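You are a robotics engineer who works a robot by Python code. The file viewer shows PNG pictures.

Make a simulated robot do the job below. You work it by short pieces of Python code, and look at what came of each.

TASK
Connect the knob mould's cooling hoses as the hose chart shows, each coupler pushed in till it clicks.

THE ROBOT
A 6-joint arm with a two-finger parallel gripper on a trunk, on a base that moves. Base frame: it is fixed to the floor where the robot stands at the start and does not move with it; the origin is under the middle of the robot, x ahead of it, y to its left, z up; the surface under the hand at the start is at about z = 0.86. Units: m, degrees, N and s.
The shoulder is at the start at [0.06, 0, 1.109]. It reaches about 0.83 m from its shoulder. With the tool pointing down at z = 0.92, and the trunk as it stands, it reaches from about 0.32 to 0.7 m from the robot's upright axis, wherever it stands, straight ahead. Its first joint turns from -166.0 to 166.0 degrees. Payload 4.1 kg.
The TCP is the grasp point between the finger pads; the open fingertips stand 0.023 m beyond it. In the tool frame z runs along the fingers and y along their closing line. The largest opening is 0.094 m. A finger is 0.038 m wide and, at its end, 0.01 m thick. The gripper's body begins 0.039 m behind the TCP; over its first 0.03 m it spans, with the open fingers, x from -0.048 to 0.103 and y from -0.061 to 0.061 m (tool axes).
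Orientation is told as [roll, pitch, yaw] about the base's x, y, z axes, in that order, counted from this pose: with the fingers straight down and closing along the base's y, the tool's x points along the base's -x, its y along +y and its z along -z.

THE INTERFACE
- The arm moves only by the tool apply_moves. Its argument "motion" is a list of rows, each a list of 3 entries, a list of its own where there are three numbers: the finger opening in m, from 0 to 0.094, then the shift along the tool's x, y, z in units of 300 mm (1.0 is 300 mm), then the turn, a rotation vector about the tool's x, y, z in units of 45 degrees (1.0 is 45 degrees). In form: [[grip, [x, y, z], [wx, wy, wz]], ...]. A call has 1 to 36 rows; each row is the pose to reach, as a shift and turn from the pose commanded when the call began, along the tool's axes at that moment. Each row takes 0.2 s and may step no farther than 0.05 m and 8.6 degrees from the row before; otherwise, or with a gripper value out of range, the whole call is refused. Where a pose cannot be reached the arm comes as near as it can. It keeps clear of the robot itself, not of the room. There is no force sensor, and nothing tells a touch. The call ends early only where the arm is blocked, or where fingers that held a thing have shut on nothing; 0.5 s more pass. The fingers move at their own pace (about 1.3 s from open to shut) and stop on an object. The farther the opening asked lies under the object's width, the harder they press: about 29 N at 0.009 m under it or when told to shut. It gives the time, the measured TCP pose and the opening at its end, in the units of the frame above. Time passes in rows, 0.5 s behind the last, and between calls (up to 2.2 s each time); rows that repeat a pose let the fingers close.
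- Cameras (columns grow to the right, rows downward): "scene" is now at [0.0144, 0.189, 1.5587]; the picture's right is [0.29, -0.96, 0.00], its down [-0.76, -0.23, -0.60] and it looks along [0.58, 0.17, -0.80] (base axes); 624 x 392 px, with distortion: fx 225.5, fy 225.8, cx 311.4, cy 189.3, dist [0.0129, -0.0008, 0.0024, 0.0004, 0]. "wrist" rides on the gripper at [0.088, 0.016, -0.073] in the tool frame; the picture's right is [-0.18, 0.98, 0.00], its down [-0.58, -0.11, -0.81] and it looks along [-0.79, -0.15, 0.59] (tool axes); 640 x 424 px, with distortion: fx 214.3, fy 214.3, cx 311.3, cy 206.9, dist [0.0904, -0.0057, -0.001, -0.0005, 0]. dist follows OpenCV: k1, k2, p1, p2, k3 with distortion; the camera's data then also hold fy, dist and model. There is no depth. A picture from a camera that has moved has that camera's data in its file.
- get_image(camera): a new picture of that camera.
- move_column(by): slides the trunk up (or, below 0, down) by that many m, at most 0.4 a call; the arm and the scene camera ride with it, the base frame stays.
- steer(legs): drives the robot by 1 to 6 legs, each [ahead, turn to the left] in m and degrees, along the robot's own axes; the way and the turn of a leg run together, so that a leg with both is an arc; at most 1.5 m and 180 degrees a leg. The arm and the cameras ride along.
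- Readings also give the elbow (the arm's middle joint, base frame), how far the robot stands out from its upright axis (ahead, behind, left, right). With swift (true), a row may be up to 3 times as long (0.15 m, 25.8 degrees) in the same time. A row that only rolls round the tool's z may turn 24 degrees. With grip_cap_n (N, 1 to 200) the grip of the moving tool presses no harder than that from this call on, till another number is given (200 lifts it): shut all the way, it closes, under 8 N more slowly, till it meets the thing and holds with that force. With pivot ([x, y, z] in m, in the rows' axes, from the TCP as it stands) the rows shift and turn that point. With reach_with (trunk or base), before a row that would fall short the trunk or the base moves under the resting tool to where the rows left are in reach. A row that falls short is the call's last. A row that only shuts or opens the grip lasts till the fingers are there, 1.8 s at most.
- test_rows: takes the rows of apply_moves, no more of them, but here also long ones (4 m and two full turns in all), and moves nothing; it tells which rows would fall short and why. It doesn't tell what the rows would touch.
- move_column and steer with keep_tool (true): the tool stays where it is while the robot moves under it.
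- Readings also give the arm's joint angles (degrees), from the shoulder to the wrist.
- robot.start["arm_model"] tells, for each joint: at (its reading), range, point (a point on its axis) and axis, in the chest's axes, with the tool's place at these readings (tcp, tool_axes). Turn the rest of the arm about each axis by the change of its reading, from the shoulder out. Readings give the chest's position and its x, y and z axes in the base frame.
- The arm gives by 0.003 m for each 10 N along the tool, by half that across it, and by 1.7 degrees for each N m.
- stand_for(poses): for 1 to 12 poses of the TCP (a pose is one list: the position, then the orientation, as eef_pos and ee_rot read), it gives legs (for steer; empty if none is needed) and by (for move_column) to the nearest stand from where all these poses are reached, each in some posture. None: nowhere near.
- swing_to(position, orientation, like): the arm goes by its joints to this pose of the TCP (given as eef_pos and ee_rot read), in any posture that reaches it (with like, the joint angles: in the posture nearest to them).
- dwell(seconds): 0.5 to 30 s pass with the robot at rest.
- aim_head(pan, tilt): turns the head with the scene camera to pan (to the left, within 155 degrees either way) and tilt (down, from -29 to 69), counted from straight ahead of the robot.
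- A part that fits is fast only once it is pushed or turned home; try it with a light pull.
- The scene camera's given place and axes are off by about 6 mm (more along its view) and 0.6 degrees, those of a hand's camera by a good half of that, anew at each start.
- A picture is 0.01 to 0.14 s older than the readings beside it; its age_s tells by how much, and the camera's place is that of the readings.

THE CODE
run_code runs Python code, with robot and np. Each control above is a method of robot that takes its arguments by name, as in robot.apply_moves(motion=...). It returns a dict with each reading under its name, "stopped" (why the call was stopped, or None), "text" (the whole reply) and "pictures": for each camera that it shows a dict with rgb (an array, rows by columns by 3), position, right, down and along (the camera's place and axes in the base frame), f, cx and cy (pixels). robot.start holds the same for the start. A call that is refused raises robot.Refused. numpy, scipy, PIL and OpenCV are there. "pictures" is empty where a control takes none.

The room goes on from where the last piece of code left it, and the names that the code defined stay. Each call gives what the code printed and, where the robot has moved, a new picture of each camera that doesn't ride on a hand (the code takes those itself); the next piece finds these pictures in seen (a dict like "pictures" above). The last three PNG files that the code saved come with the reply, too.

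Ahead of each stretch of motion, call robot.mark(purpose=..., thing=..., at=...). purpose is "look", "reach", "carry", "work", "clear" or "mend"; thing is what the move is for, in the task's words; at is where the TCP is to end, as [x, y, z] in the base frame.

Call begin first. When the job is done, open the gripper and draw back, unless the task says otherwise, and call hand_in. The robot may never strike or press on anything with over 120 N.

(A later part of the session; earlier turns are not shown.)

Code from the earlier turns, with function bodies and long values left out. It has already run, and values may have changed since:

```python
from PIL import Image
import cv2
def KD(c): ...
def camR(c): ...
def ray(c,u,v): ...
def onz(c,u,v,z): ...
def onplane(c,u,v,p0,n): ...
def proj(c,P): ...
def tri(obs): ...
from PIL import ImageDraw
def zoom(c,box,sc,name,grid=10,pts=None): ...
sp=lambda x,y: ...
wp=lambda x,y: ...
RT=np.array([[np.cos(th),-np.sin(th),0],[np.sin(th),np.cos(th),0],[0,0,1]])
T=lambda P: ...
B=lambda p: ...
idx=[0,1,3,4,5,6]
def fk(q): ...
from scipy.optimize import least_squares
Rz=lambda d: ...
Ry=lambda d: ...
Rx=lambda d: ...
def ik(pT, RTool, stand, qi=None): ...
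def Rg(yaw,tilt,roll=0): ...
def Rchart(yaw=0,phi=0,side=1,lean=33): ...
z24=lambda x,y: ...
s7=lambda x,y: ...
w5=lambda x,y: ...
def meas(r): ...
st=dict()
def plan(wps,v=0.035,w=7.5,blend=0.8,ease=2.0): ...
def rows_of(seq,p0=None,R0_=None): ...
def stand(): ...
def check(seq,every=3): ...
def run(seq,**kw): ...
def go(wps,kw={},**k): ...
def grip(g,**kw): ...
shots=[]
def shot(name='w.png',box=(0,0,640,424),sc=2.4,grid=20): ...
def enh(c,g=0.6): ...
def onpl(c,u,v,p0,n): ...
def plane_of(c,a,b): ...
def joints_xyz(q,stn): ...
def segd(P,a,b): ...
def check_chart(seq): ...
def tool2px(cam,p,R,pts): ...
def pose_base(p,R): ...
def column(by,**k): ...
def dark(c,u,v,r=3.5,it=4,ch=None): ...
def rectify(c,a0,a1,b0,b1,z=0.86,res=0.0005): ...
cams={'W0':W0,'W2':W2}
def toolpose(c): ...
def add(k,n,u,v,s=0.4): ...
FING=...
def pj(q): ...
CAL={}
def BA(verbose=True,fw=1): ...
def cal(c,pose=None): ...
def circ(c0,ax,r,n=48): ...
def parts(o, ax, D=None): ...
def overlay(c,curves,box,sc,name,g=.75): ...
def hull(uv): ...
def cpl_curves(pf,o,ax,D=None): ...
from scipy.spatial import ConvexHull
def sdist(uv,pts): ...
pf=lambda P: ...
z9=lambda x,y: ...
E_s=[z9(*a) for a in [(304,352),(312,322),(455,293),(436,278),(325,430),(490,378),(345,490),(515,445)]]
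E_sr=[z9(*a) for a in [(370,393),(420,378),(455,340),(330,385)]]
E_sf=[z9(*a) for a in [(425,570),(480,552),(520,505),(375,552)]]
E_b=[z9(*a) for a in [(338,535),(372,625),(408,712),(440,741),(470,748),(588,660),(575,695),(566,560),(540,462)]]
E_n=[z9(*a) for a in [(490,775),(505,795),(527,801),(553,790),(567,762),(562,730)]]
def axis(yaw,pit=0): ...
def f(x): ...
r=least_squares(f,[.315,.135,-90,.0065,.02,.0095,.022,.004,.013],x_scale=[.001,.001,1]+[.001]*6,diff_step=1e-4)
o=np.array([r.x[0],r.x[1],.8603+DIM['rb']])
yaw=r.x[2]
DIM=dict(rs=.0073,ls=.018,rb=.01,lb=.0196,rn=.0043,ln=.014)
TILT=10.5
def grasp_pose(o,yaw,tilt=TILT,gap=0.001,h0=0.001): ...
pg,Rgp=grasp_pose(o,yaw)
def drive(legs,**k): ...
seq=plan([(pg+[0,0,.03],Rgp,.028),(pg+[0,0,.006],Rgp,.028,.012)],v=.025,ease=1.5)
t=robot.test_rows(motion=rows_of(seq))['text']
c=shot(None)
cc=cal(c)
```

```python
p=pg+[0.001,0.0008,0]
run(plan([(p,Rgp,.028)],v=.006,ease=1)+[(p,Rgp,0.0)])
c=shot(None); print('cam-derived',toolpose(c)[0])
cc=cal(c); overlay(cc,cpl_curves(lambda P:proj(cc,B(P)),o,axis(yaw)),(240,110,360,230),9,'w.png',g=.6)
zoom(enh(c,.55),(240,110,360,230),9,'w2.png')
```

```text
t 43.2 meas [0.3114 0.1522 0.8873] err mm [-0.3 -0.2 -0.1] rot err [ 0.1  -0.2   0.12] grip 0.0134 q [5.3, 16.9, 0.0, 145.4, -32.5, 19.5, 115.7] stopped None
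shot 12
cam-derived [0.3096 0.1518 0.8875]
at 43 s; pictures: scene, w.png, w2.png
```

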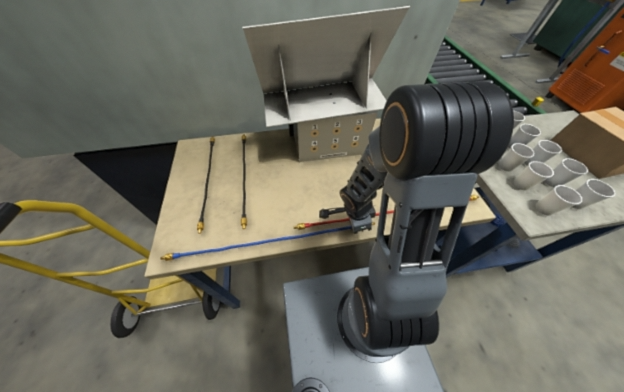

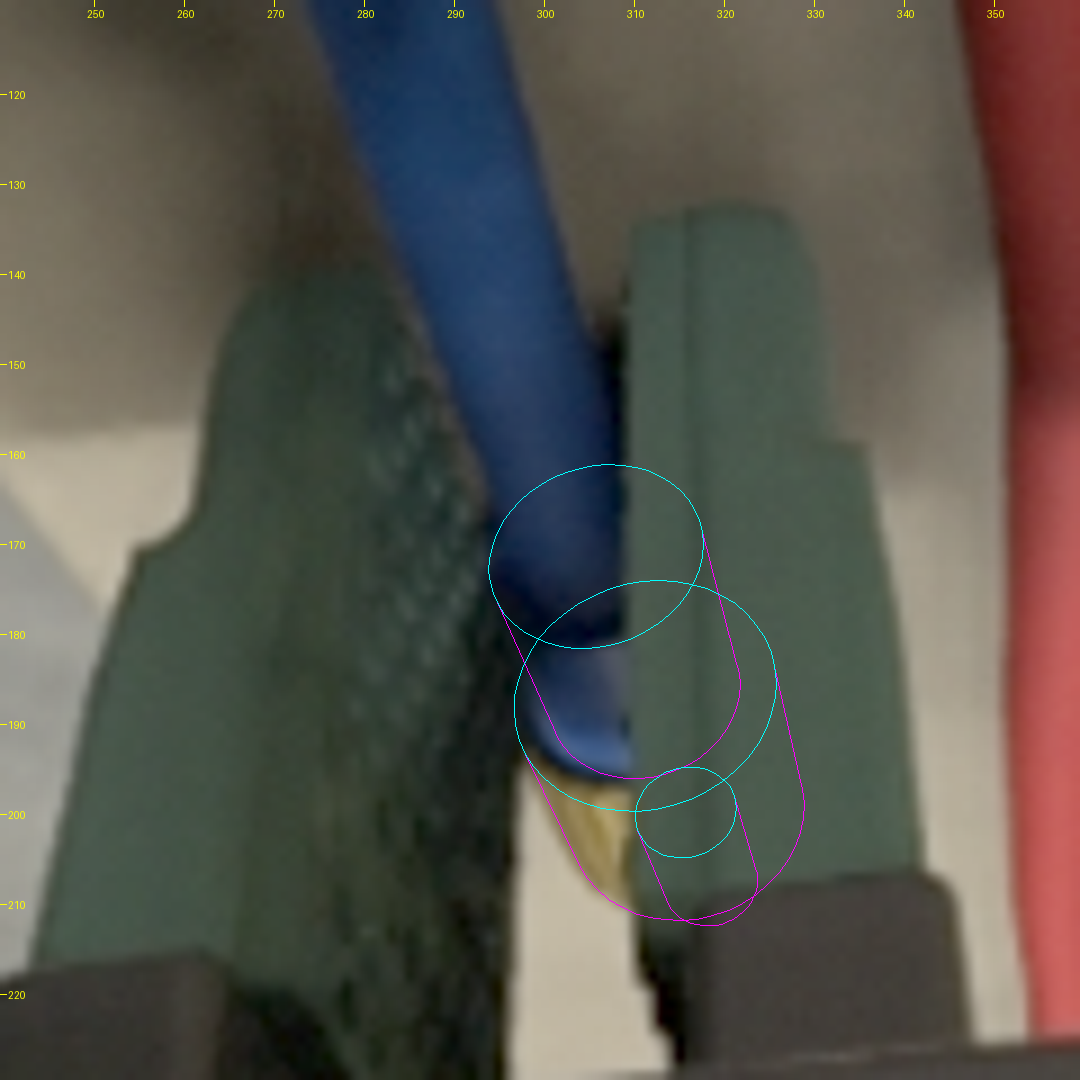

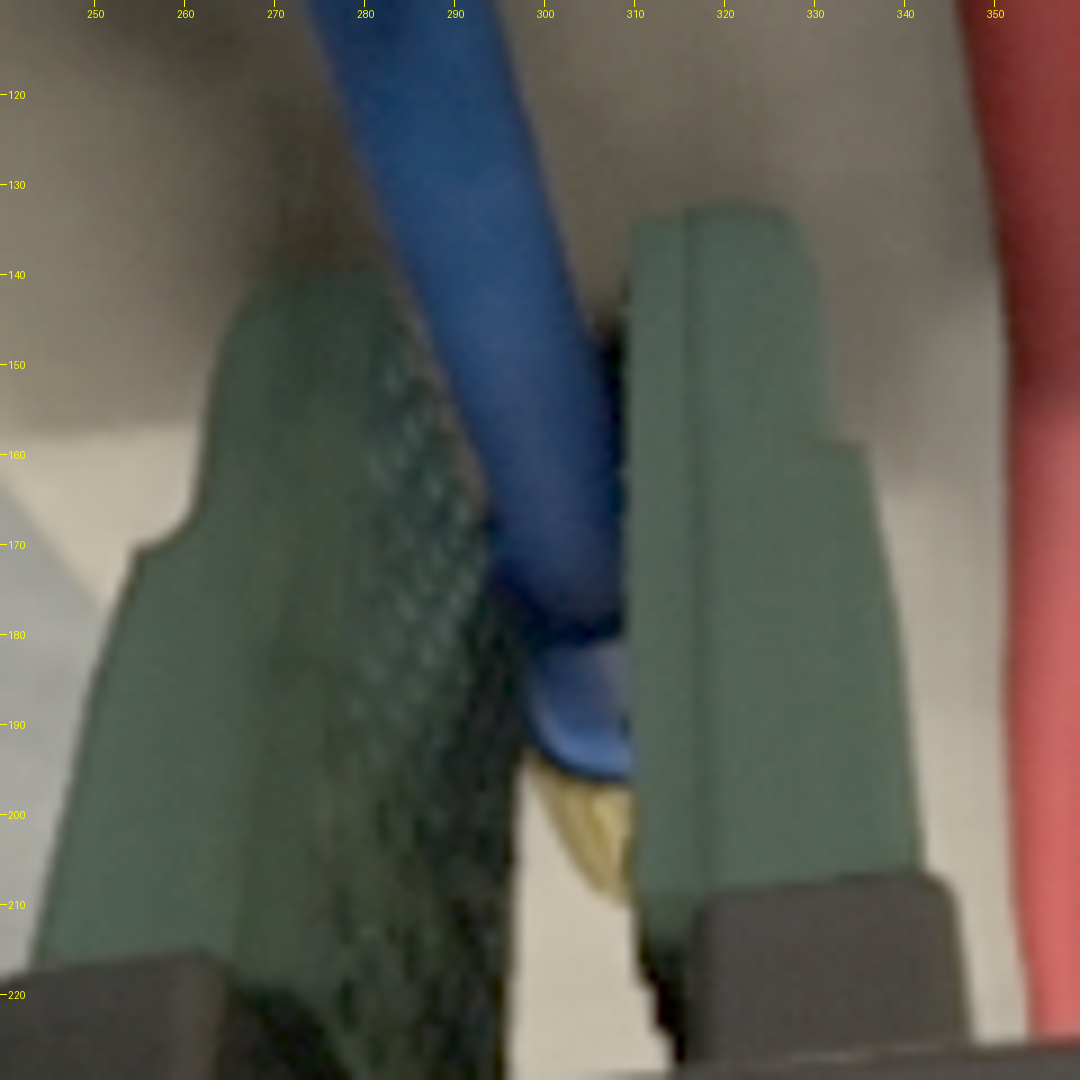

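```python
H={}
def sethand(o,yaw,pit=0):
    c=shots[-1]; p=(toolpose(c)[0]+c['tcp'])/2; R=c['R']
    ot=R.T@(o-p); ot[1]=0; at=R.T@axis(yaw,pit); at[1]=0; at/=np.linalg.norm(at); H.update(o=ot,ax=at,ref=c); print('in hand',ot,np.degrees(np.arcsin(at[2])))
sethand(o,yaw)
def ins_pose(port,back=0.0,yaw=0.0):
    R=Rg(yaw,np.degrees(np.arcsin(H['ax'][2])))
    return np.array(port)-axis(yaw)*(DIM['lb']+back)-R@H['o'],R
pin,Rin=ins_pose(CAL['X']['sup']); print(pin)
seq=plan([(st['p']+[.015,-.01,.04],Rg(-88,TILT),0.0),([.42,-.07,.965],Rg(-42,TILT)),(pin-[.085,0,0],Rg(-5,TILT)),(pin-[.04,0,0],Rin,0.0,.025)],v=.04)
t=robot.test_rows(motion=rows_of(seq+[(pin+[.006,0,0],Rin,0)]))['text']; print(len(seq),t); assert 'every row' in t
robot.mark(purpose='carry',thing='blue hose coupler to SUPPLY',at=[float(x) for x in B(pin)])
run(seq); c=shot(); print('cam-derived',toolpose(c)[0])
ptool=lambda P: pj((np.atleast_2d(P)-CAL['p'])@CAL['R'])
def show_hand(c,box=(240,130,380,245),sc=9,name='w2.png',g=.6):
    cc=cal(c); cv=cpl_curves(ptool,H['o'],H['ax'])
    for n in ('sup','ret','p1','p2','p3','p4','p5','p6'):
        if (B(CAL['X'][n])-cc['position'])@cc['along']>.05: cv.append((proj(cc,B(circ(CAL['X'][n],np.array([1.,0,0]),.0155))),'lime'))
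    overlay(c,cv,box,sc,name,g=g)
show_hand(c)
```

```text
in hand [-0.0207  0.      0.0213] 10.399654233425466
[ 0.5827 -0.1082  0.9773]
16 every row is in reach
t 46.8 meas [ 0.5416 -0.1099  0.9762] err mm [-1.  -1.7 -1.1] rot err [-0. -0. -0.] grip 0.0135 q [34.6, 45.1, 0.0, 73.3, 7.3, 53.2, -38.4] stopped None
shot 13
cam-derived [ 0.5407 -0.1083  0.976 ]
at 47 s; pictures: scene, w.png, w2.png
```

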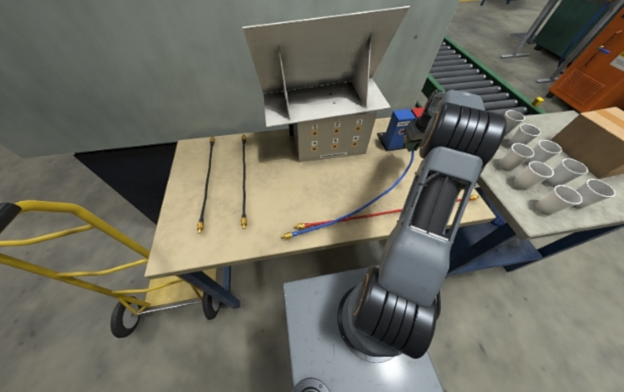

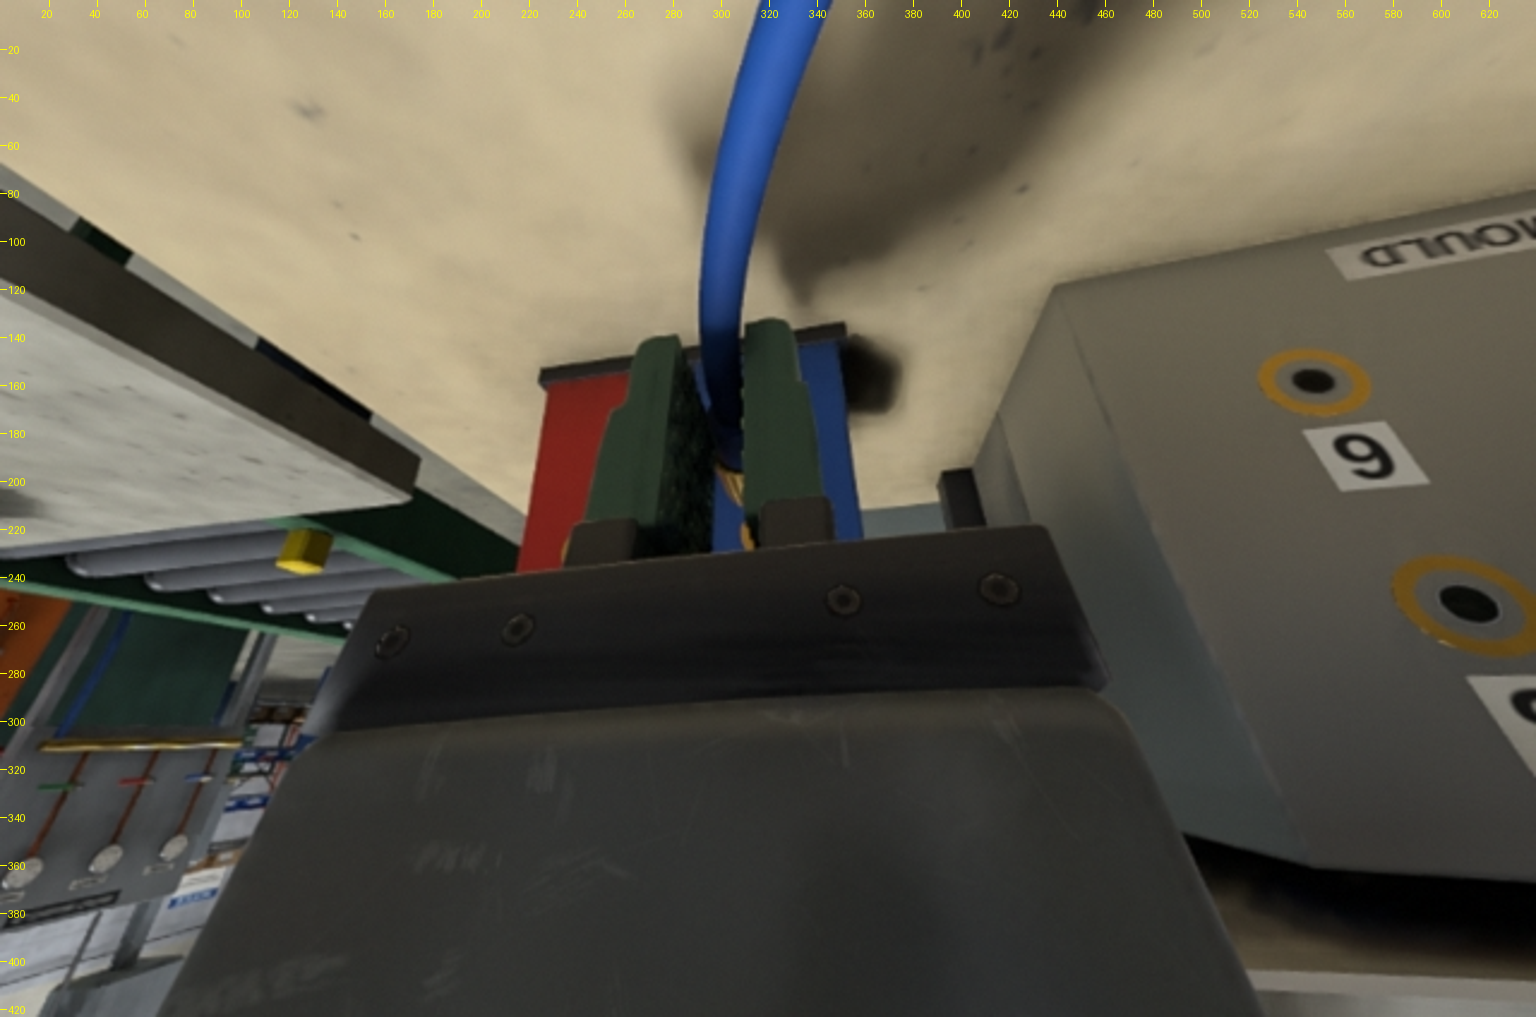

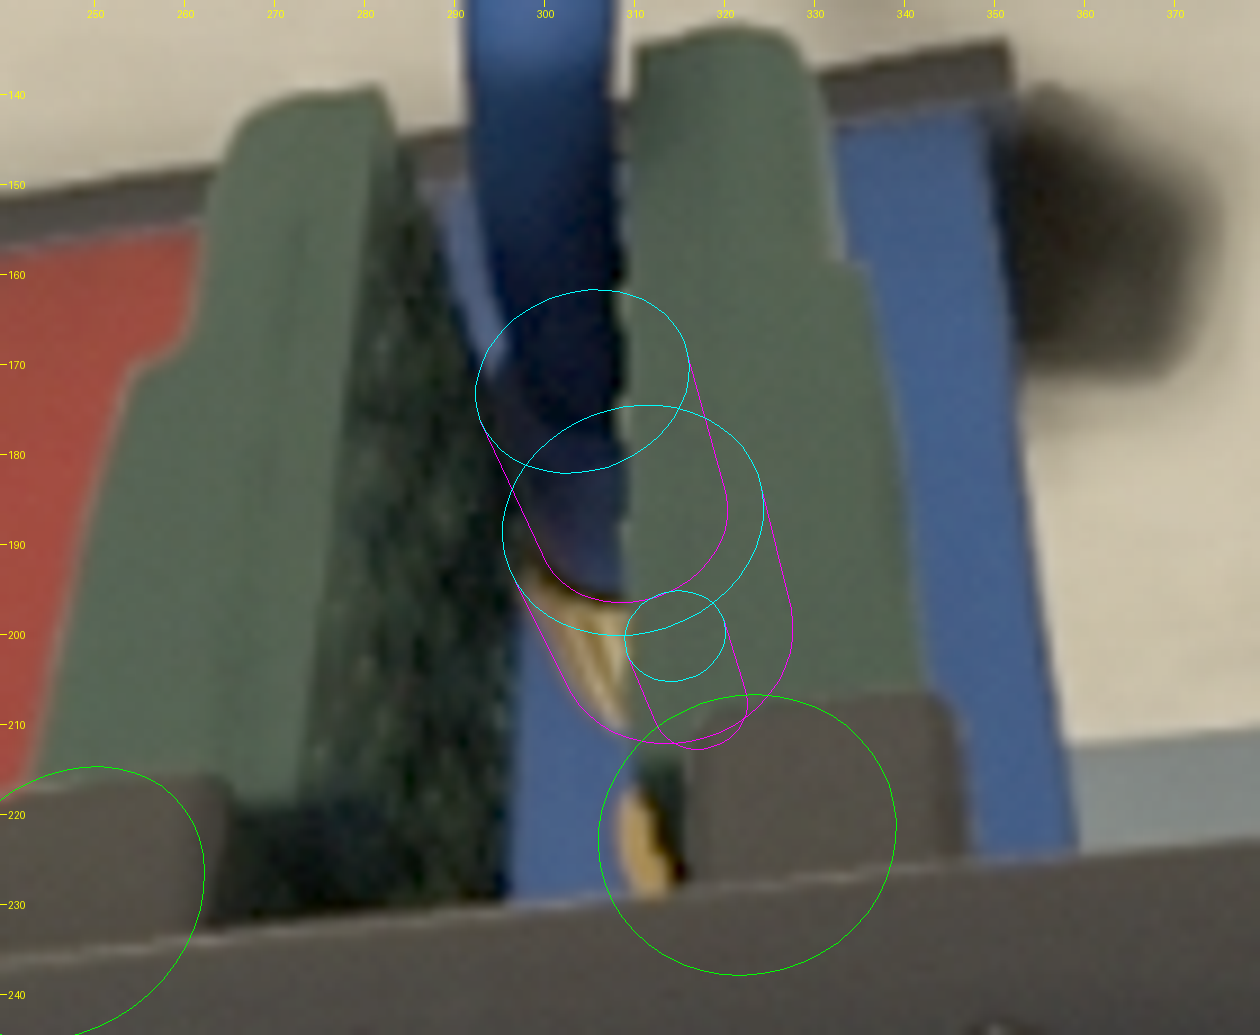

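```python
def crops(lst,name,h=10,sc=14):
    ims=[]
    for c,u,v in lst:
        box=(int(u)-h,int(v)-h,int(u)+h+1,int(v)+h+1); zoom(enh(c,.7),box,sc,'/tmp/t.png',grid=5,pts=[(u,v)]); ims.append(np.array(Image.open('/tmp/t.png')))
    while len(ims)%5: ims.append(ims[0]*0)
    Image.fromarray(np.vstack([np.hstack(ims[i:i+5]) for i in range(0,len(ims),5)])).save(name)
c=shots[13]
add(13,'p6',*dark(c,547,158.3,r=12),.4); add(13,'p3',*dark(c,611.5,251,r=16),.5); add(13,'sMR',439,118.5,.8)
new=[('W0','sMa',343.7,108.5),(7,'sMa',237.3,139.3),(8,'sMa',233.7,165.4),(9,'sMa',558,182.2),(13,'sMa',351.3,133.3),('W0','sMb',289.8,133.8),(7,'sMb',185.6,155.2),(8,'sMb',178.3,180),(9,'sMb',493.3,223.3),(13,'sMb',224.5,152.8)]
crops([(cams.get(k,c),u,v) for k,n,u,v in new]+[(c,439,118.5)],'r.png')
def face_view(cc,b0,b1,z0,z1,a=None,res=.0002):
    a=CAL['X']['p5'][0] if a is None else a
    zz,bb=np.meshgrid(np.arange(z1,z0,-res),np.arange(b1,b0,-res),indexing='ij')
    uv=proj(cc,B(np.c_[np.full(zz.size,a),bb.ravel(),zz.ravel()])).reshape(*zz.shape,2).astype(np.float32)
    return cv2.remap(cc['rgb'],uv[...,0],uv[...,1],cv2.INTER_CUBIC)
im=face_view(cal(c),.0546,.0946,.9046,.9446).astype(float); y=im[...,0]-im[...,2]; m=y>(np.percentile(y,90)+np.percentile(y,40))/2
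ys,xs=np.nonzero(m); print('ring size',(xs.max()-xs.min()+1)*.0002,(ys.max()-ys.min()+1)*.0002,'centre',.0946-(xs.max()+xs.min())/2*.0002,.9446-(ys.max()+ys.min())/2*.0002)
```

```text
ring size 0.0274 0.028 centre 0.0762 0.9235
at 47 s; pictures: t.png, r.png
```

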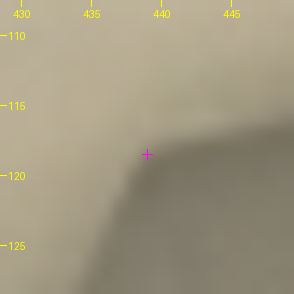

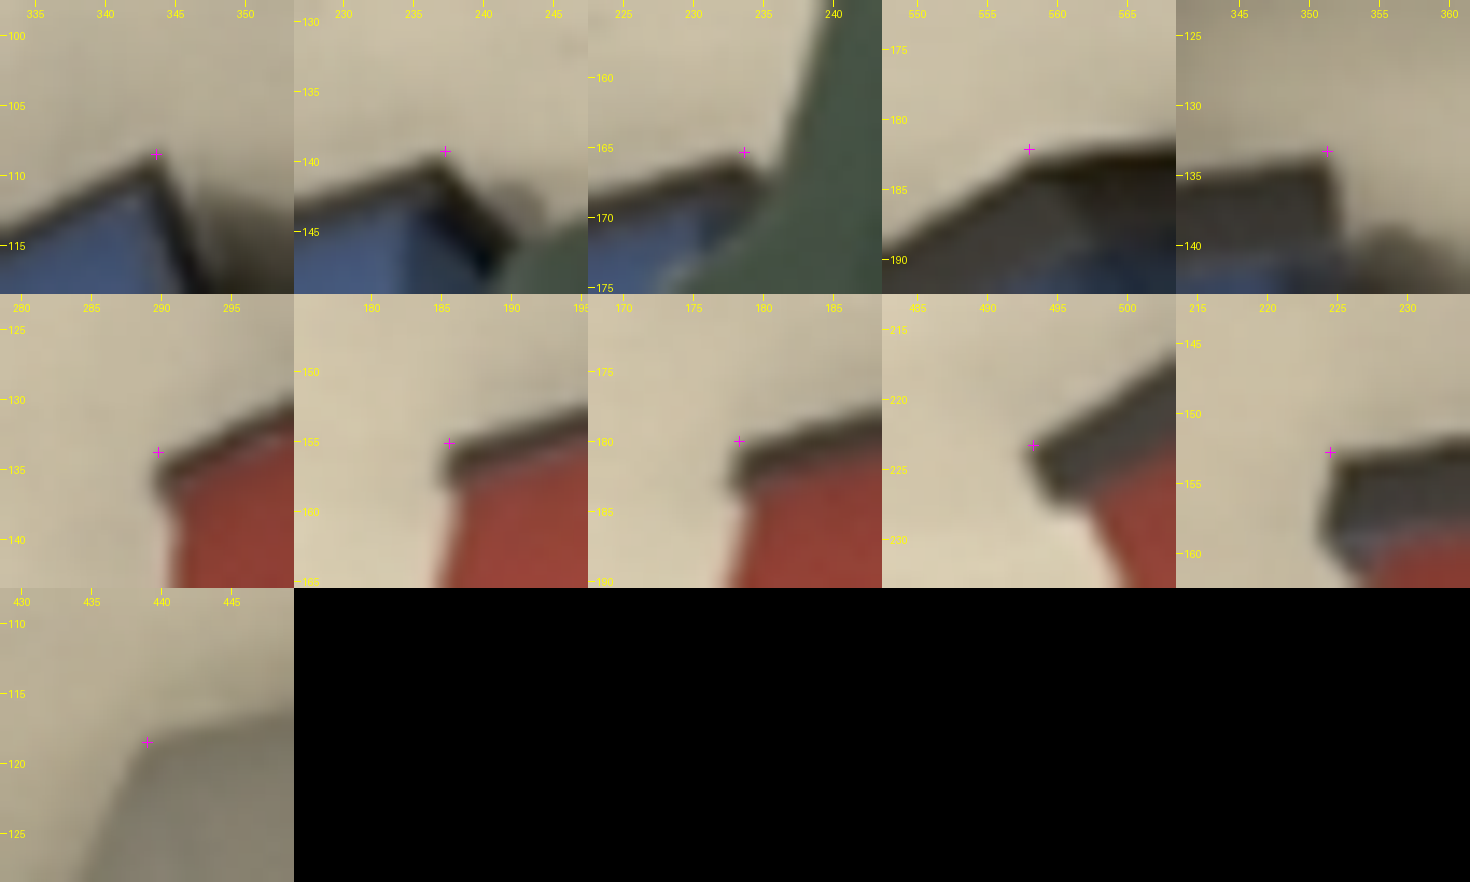

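```python
for k,n,u,v in new: add(k,n,u,v+.2,.5)
cc=cal(shots[13])
for n in ('s2','s3','s7'):
    u,v=proj(cc,B(CAL['X'][n]))[0]
    if n=='s7': print(n,u,v,dark(cc,425.5,78,r=5)); add(13,n,*dark(cc,425.5,78,r=5),.7)
FING+=[((1,-1,.0135),(282.2,138.9)),((1,1,.0135),(310,134.4))]
BA()
def offset(k,port):
    p,R=CAL['pose'][k]; tip=p+R@(H['o']+H['ax']*(DIM['lb']+DIM['ln'])); ax=R@H['ax']
    print('tip-port mm',(tip-CAL['X'][port])*1e3,'yaw,pitch',np.degrees([np.arctan2(ax[1],ax[0]),np.arcsin(ax[2])])); return tip-CAL['X'][port]
d=offset(13,'sup')
def show_hand(k,box=(240,130,380,245),sc=9,name='w2.png',g=.6):
    c=shots[k]; cc=cal(c,CAL['pose'].get(k%len(shots))); cv=cpl_curves(ptool,H['o'],H['ax'])
    for n in ('sup','ret','p1','p2','p3','p4','p5','p6'):
        if (B(CAL['X'][n])-cc['position'])@cc['along']>.05: cv.append((proj(cc,B(circ(CAL['X'][n],np.array([1.,0,0]),.014))),'lime'))
    overlay(c,cv,box,sc,name,g=g)
show_hand(13,box=(220,130,370,245))
```

```text
s7 425.4878202773376 80.06932317846008 (np.float64(424.08), np.float64(76.81))
  res W0 s8 [-0.3646  1.5806]
cost 27.363220605048753 299 dp [-1.408   4.3997 -2.063 ] [0.4646 0.3221 0.7114] dr [-0.2054  0.1435  0.0895] [0.0933 0.1126 0.133 ] zt 0.8598055630306728 0.0010246293401703593 df [-0.7834  0.7828 -0.0658]
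p1 [0.6267 0.2343 0.9995] [0.6016 0.6593 0.8483]
p2 [0.6265 0.1543 0.9995] [0.546  0.6537 0.8523]
p3 [0.6262 0.0744 0.9995] [0.6184 0.6892 0.8459]
p4 [0.6267 0.2342 0.9246] [0.6092 0.6674 0.9192]
p5 [0.6265 0.1543 0.9246] [0.5566 0.6569 0.9188]
p6 [0.6262 0.0743 0.9246] [0.6301 0.6891 0.9061]
ret [ 0.6252 -0.1827  0.9594] [1.2853 1.2031 1.0784]
sML [0.6291 0.2945 0.8598] [1.2988 1.1093 1.0438]
sMR [0.6278 0.0153 0.8598] [0.9937 0.8545 1.035 ]
sMa [ 0.6267 -0.0712  0.8598] [1.0667 0.8345 1.0386]
sMb [ 0.6261 -0.2196  0.8598] [1.3983 1.2798 1.0471]
scr [0.6888 0.1537 1.0697] [2.3774 1.2875 2.1267]
strap [0.677  0.1659 1.0667] [0.7424 0.9663 0.9554]
sup [ 0.6256 -0.1087  0.9594] [1.1499 0.9895 1.0688]
tip-port mm [-26.5722   0.3604  -0.4838] yaw,pitch [-0.1041  0.0413]
at 47 s; pictures: w2.png
```

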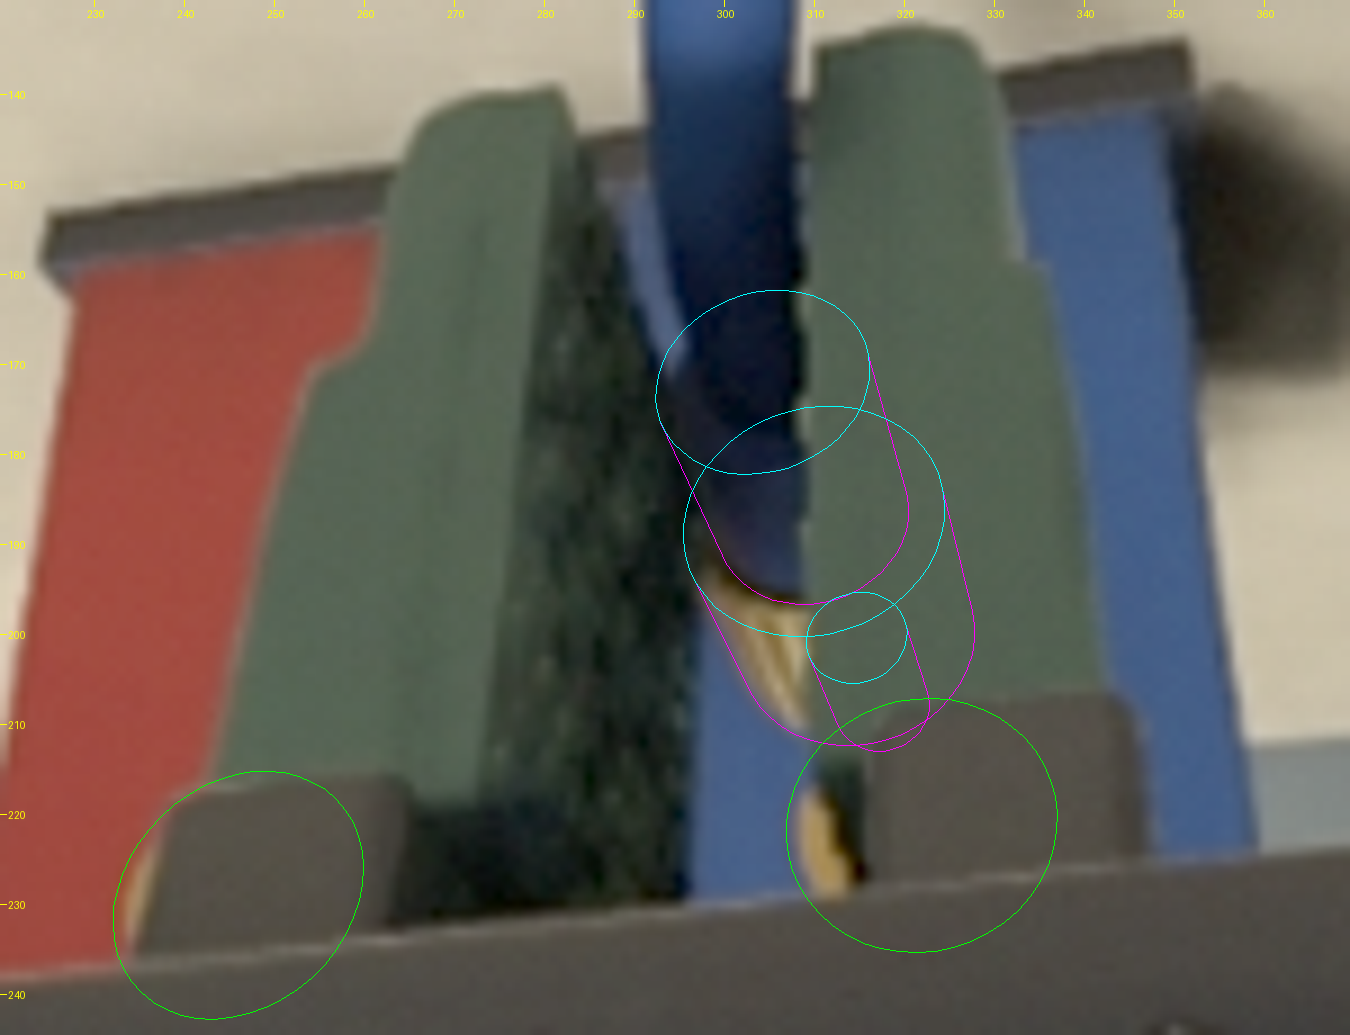

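```python
home=st['p']-d+[DIM['ln'],0.0004,0]
robot.mark(purpose='work',thing='blue hose coupler into SUPPLY',at=[float(x) for x in B(home)])
go([(home-[.018,0,0],Rin,0.0,.015),(home-[.008,0,0],Rin,0.0,.005)],ease=1,blend=.2)
c=shot(None); print('cam-derived err',(toolpose(c)[0]-st['p'])*1e3); show_hand(-1,box=(220,130,370,245))
```

```text
t 48.4 meas [ 0.5731 -0.1093  0.9781] err mm [-2.2 -1.2  0.4] rot err [-0. -0. -0.] grip 0.0134 q [32.8, 50.4, 0.0, 63.3, 6.6, 57.7, -35.9] stopped None
shot 14
cam-derived err [-1.5817 -0.1211  0.4116]
at 48 s; pictures: scene, w2.png
```

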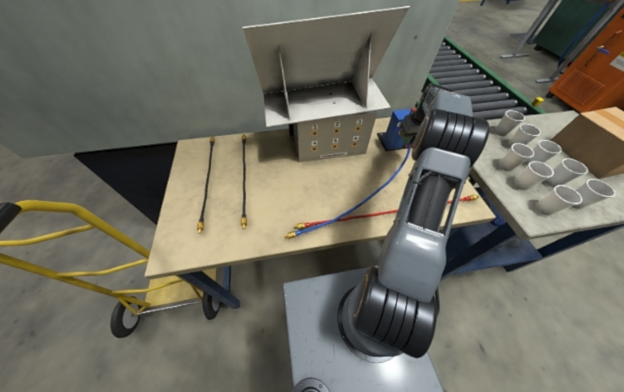

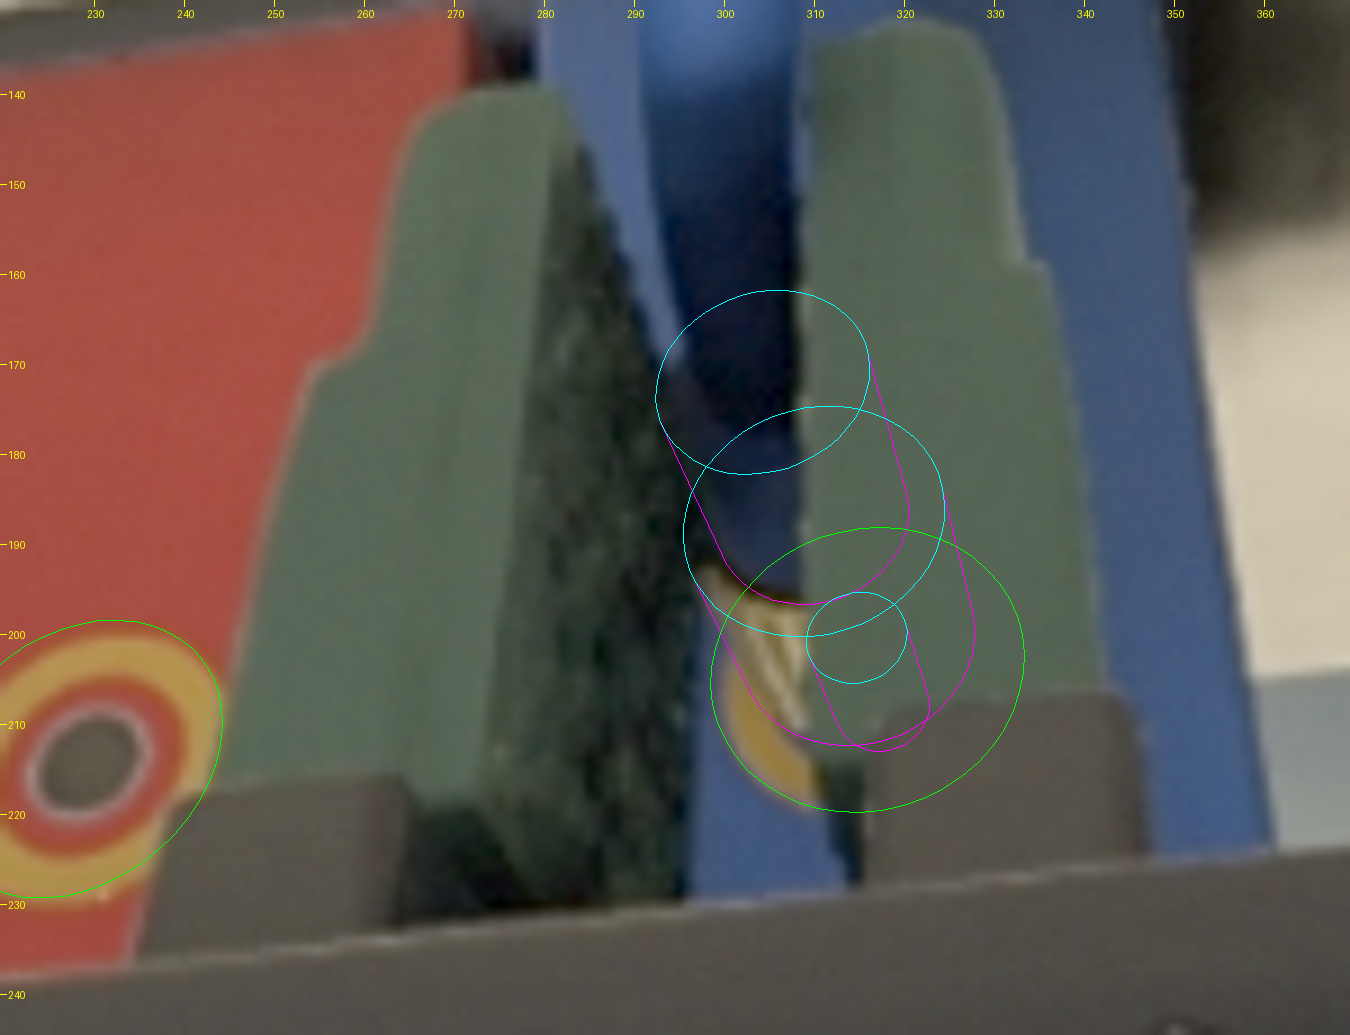

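```python
go([(home+[.003,0,-.0005],Rin,0.0,.005)],ease=1)
c=shot(None); print('cam-derived err',(toolpose(c)[0]-st['p'])*1e3); show_hand(-1,box=(200,130,370,245),sc=8)
for k in (14,15):
    cc=cal(shots[k]); u,v=proj(cc,B(CAL['X']['ret']))[0]; uv=dark(cc,u,v,r=8,ch=0); print(k,(u,v),uv)
```

```text
t 49.4 meas [ 0.5801 -0.1082  0.978 ] err mm [-6.1 -0.1  0.8] rot err [0.1  0.3  0.02] grip 0.0134 q [32.3, 52.4, 0.0, 59.8, 6.3, 59.6, -35.0] stopped None
shot 15
cam-derived err [-5.2338 -0.5496 -0.1115]
14 (np.float64(228.0428146470848), np.float64(213.31080358232663)) (np.float64(229.28), np.float64(214.45))
15 (np.float64(223.43523929725558), np.float64(211.03823167090403)) (np.float64(224.5), np.float64(211.25))
at 49 s; pictures: scene, w2.png
```

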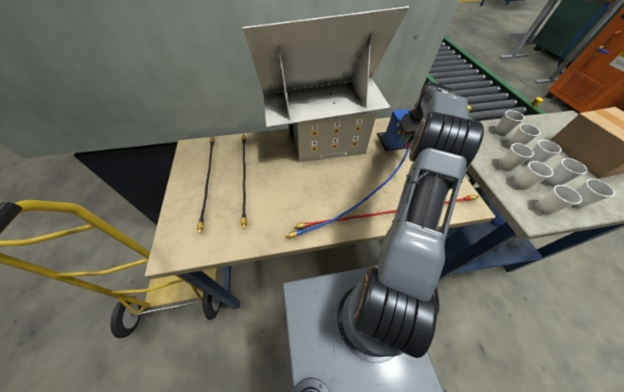

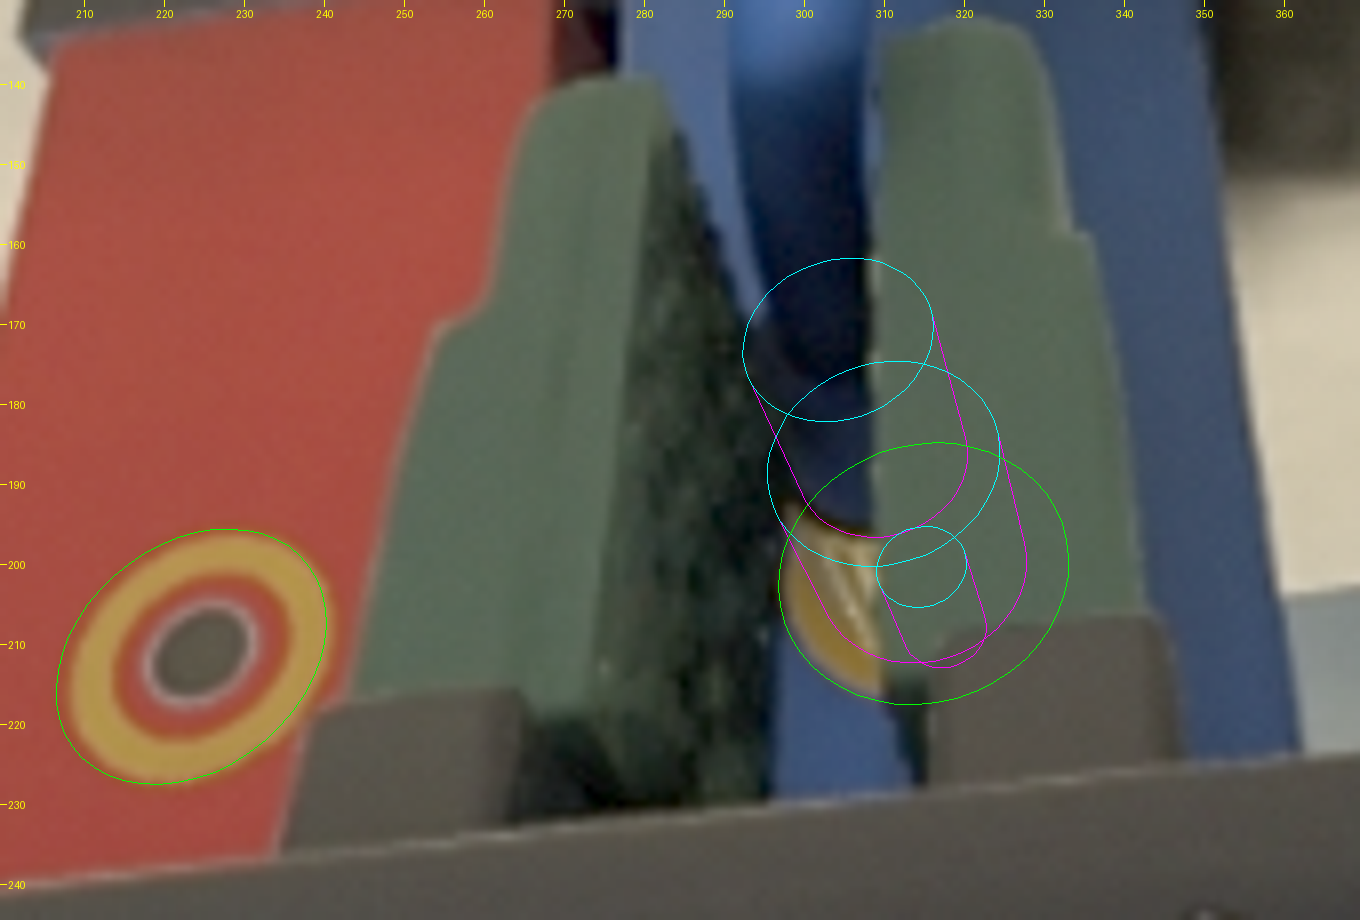

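```python
go([(home+[-.004,0,-.0003],Rin,0.0,.005)],ease=1)
c=shot(None); print('cam-derived err',(toolpose(c)[0]-st['p'])*1e3,toolpose(c)[0]); show_hand(-1,box=(200,130,370,245),sc=8)
print(dark(c,224.5,211.25,r=8,ch=0))
```

```text
t 50.3 meas [ 0.5799 -0.1079  0.9776] err mm [0.7 0.3 0.2] rot err [-0.2  -0.2  -0.24] grip 0.0134 q [32.5, 51.4, 0.0, 61.6, 6.5, 58.0, -35.2] stopped None
shot 16
cam-derived err [ 1.0858  0.3232 -1.5751] [ 0.5803 -0.1078  0.9759]
(np.float64(224.64), np.float64(211.0))
at 50 s; pictures: scene, w2.png
```

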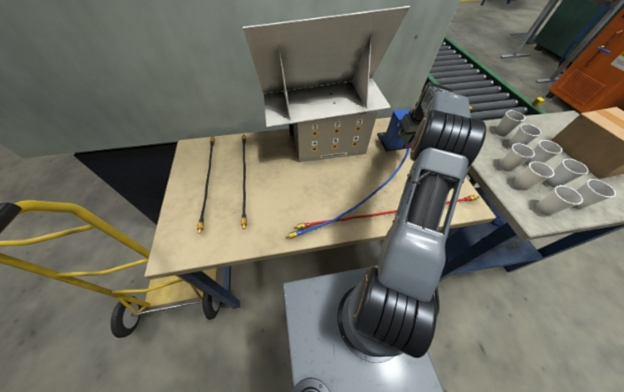

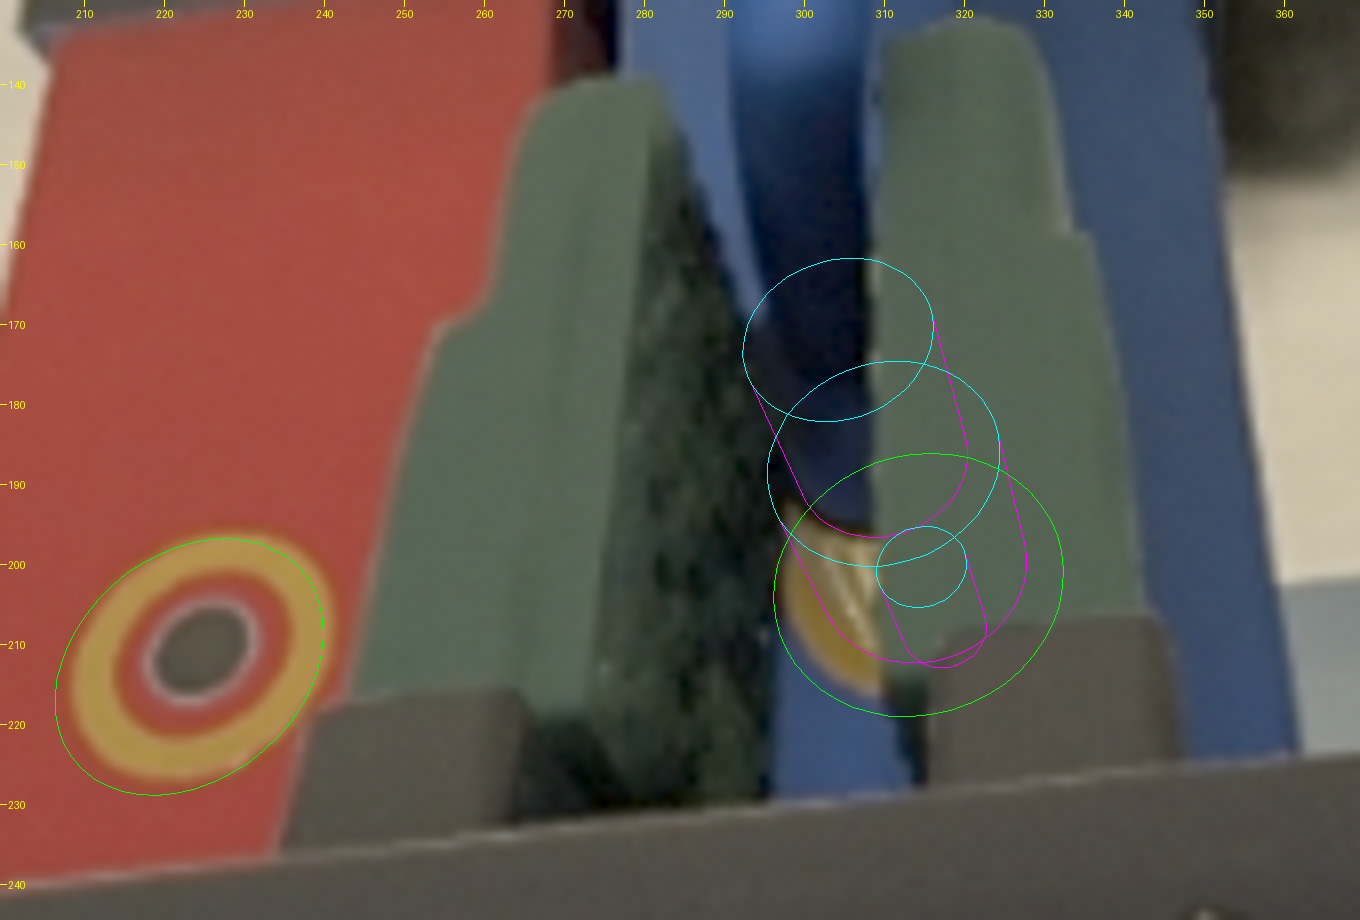

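```python
def state(port=None,uv=None,r=8):
    c=shot(None); rr=st['r']; q=np.array(rr['joint angles'])[idx]
    s='pos %s err %s chest %s pitch %.4f fk %s'%((toolpose(c)[0]+c['tcp'])/2,np.round(((toolpose(c)[0]+c['tcp'])/2-st['p'])*1e3,1),T(rr['chest position']),rr['chest axes'][0][2],fk(q)[0])
    if uv is not None: s+=' px %s'%(np.array(dark(c,*uv,r=r,ch=0)),)
    print(s); return c
state(uv=(224.5,211))
go([(home+[.0065,0,-.0003],Rin,0.0,.005)],ease=1); state(uv=(224.5,211))
go([(home+[-.0065,0,-.0003],Rin,0.0,.006)],ease=1); state(uv=(224.5,211))
show_hand(-1,box=(200,130,370,245),sc=8)
```

```text
shot 17
pos [ 0.5801 -0.1078  0.9767] err [ 0.9  0.3 -0.7] chest [-0.0106  0.2078  1.0831] pitch -0.0005 fk [ 0.5911 -0.3183 -0.1058] px [224.63 211.01]
t 51.3 meas [ 0.5803 -0.1083  0.9785] err mm [-9.4 -0.1  1.1] rot err [ 0.3   0.8  -0.05] grip 0.0134 q [32.2, 53.0, 0.0, 58.7, 6.1, 60.5, -34.9] stopped None
shot 18
pos [ 0.5807 -0.1085  0.9787] err [-9.  -0.3  1.3] chest [-0.0125  0.208   1.0836] pitch 0.0019 fk [ 0.5949 -0.3176 -0.1065] px [224.39 211.06]
t 52.3 meas [ 0.5798 -0.1076  0.9777] err mm [3.  0.5 0.3] rot err [-0.3  -0.4  -0.26] grip 0.0134 q [32.5, 51.0, 0.0, 62.3, 6.6, 57.4, -35.3] stopped None
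shot 19
pos [ 0.5803 -0.1082  0.9773] err [ 3.6 -0.1 -0.1] chest [-0.0099  0.2082  1.0836] pitch -0.0010 fk [ 0.5905 -0.3177 -0.1054] px [224.57 210.54]
at 52 s; pictures: scene, w2.png
```

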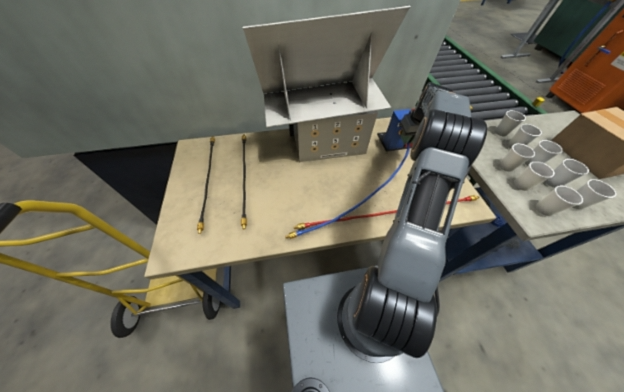

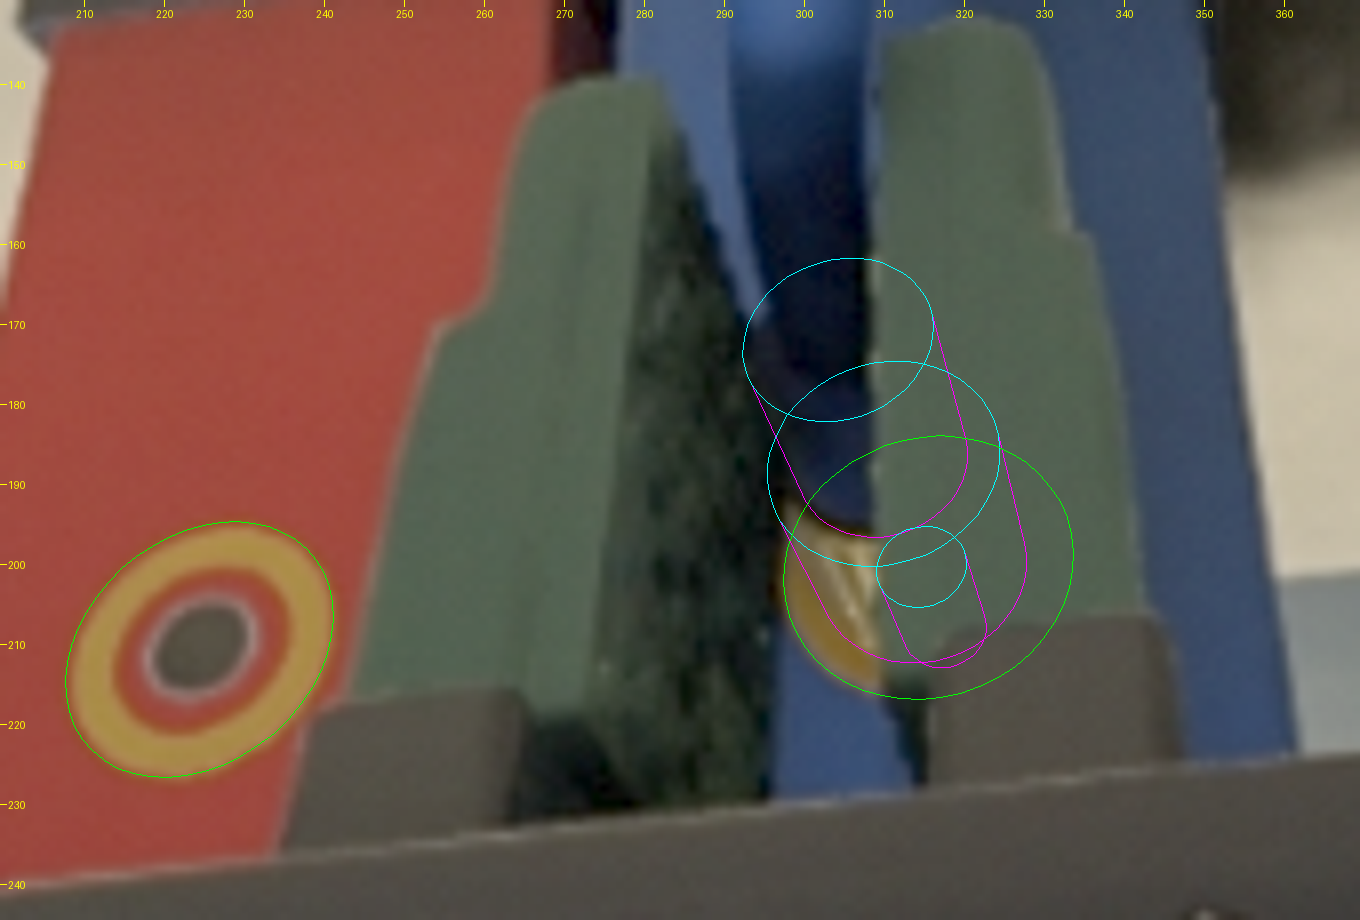

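```python
for k,uv in ((14,(229.28,214.45)),(15,(224.5,211.25))): add(k,'ret',*uv,.3)
S6=robot.get_image(camera='scene')['pictures']['scene']
def release(pz,nxt,up=(-.006,0,.045),v=.045,w=7.5,g=.03,doit=True):
    R=st['R']; seq=[(pz,R,st['g']),(pz,R,g)]
    sv=dict(st); st['p'],st['g']=pz,g
    s2=plan([(pz+up,R,g,.025)]+nxt,v=v,w=w,blend=.5); st.update(sv)
    return seq,s2
pz=home+[-.0015,0,-.0003]
oR=np.array([.347,-.265,.87]); pg,Rgp=grasp_pose(oR,-90)
s1,s2=release(pz,[([.47,-.19,1.02],Rg(-45,TILT),.03),(pg+[0,0,.035],Rgp,.03)])
t=robot.test_rows(motion=rows_of(s1+s2))['text']; print(t); assert 'every row' in t
print('RETURN:',robot.test_rows(motion=rows_of([(home+[.007,-.074,0],Rin,0)]))['text'])
robot.mark(purpose='clear',thing='blue hose coupler',at=[float(x) for x in B(pz)])
run(s1)
c=shot(None); zoom(enh(c,.7),(200,110,400,245),7,'w2.png')
```

```text
every row is in reach
RETURN: every row is in reach
t 53.3 meas [ 0.5797 -0.1084  0.9779] err mm [-2.  -0.3  0.5] rot err [-0.2  -0.2   0.26] grip 0.0304 q [32.4, 51.7, 0.0, 61.0, 6.4, 58.5, -35.5] stopped None
shot 20
at 53 s; pictures: scene, w2.png
```

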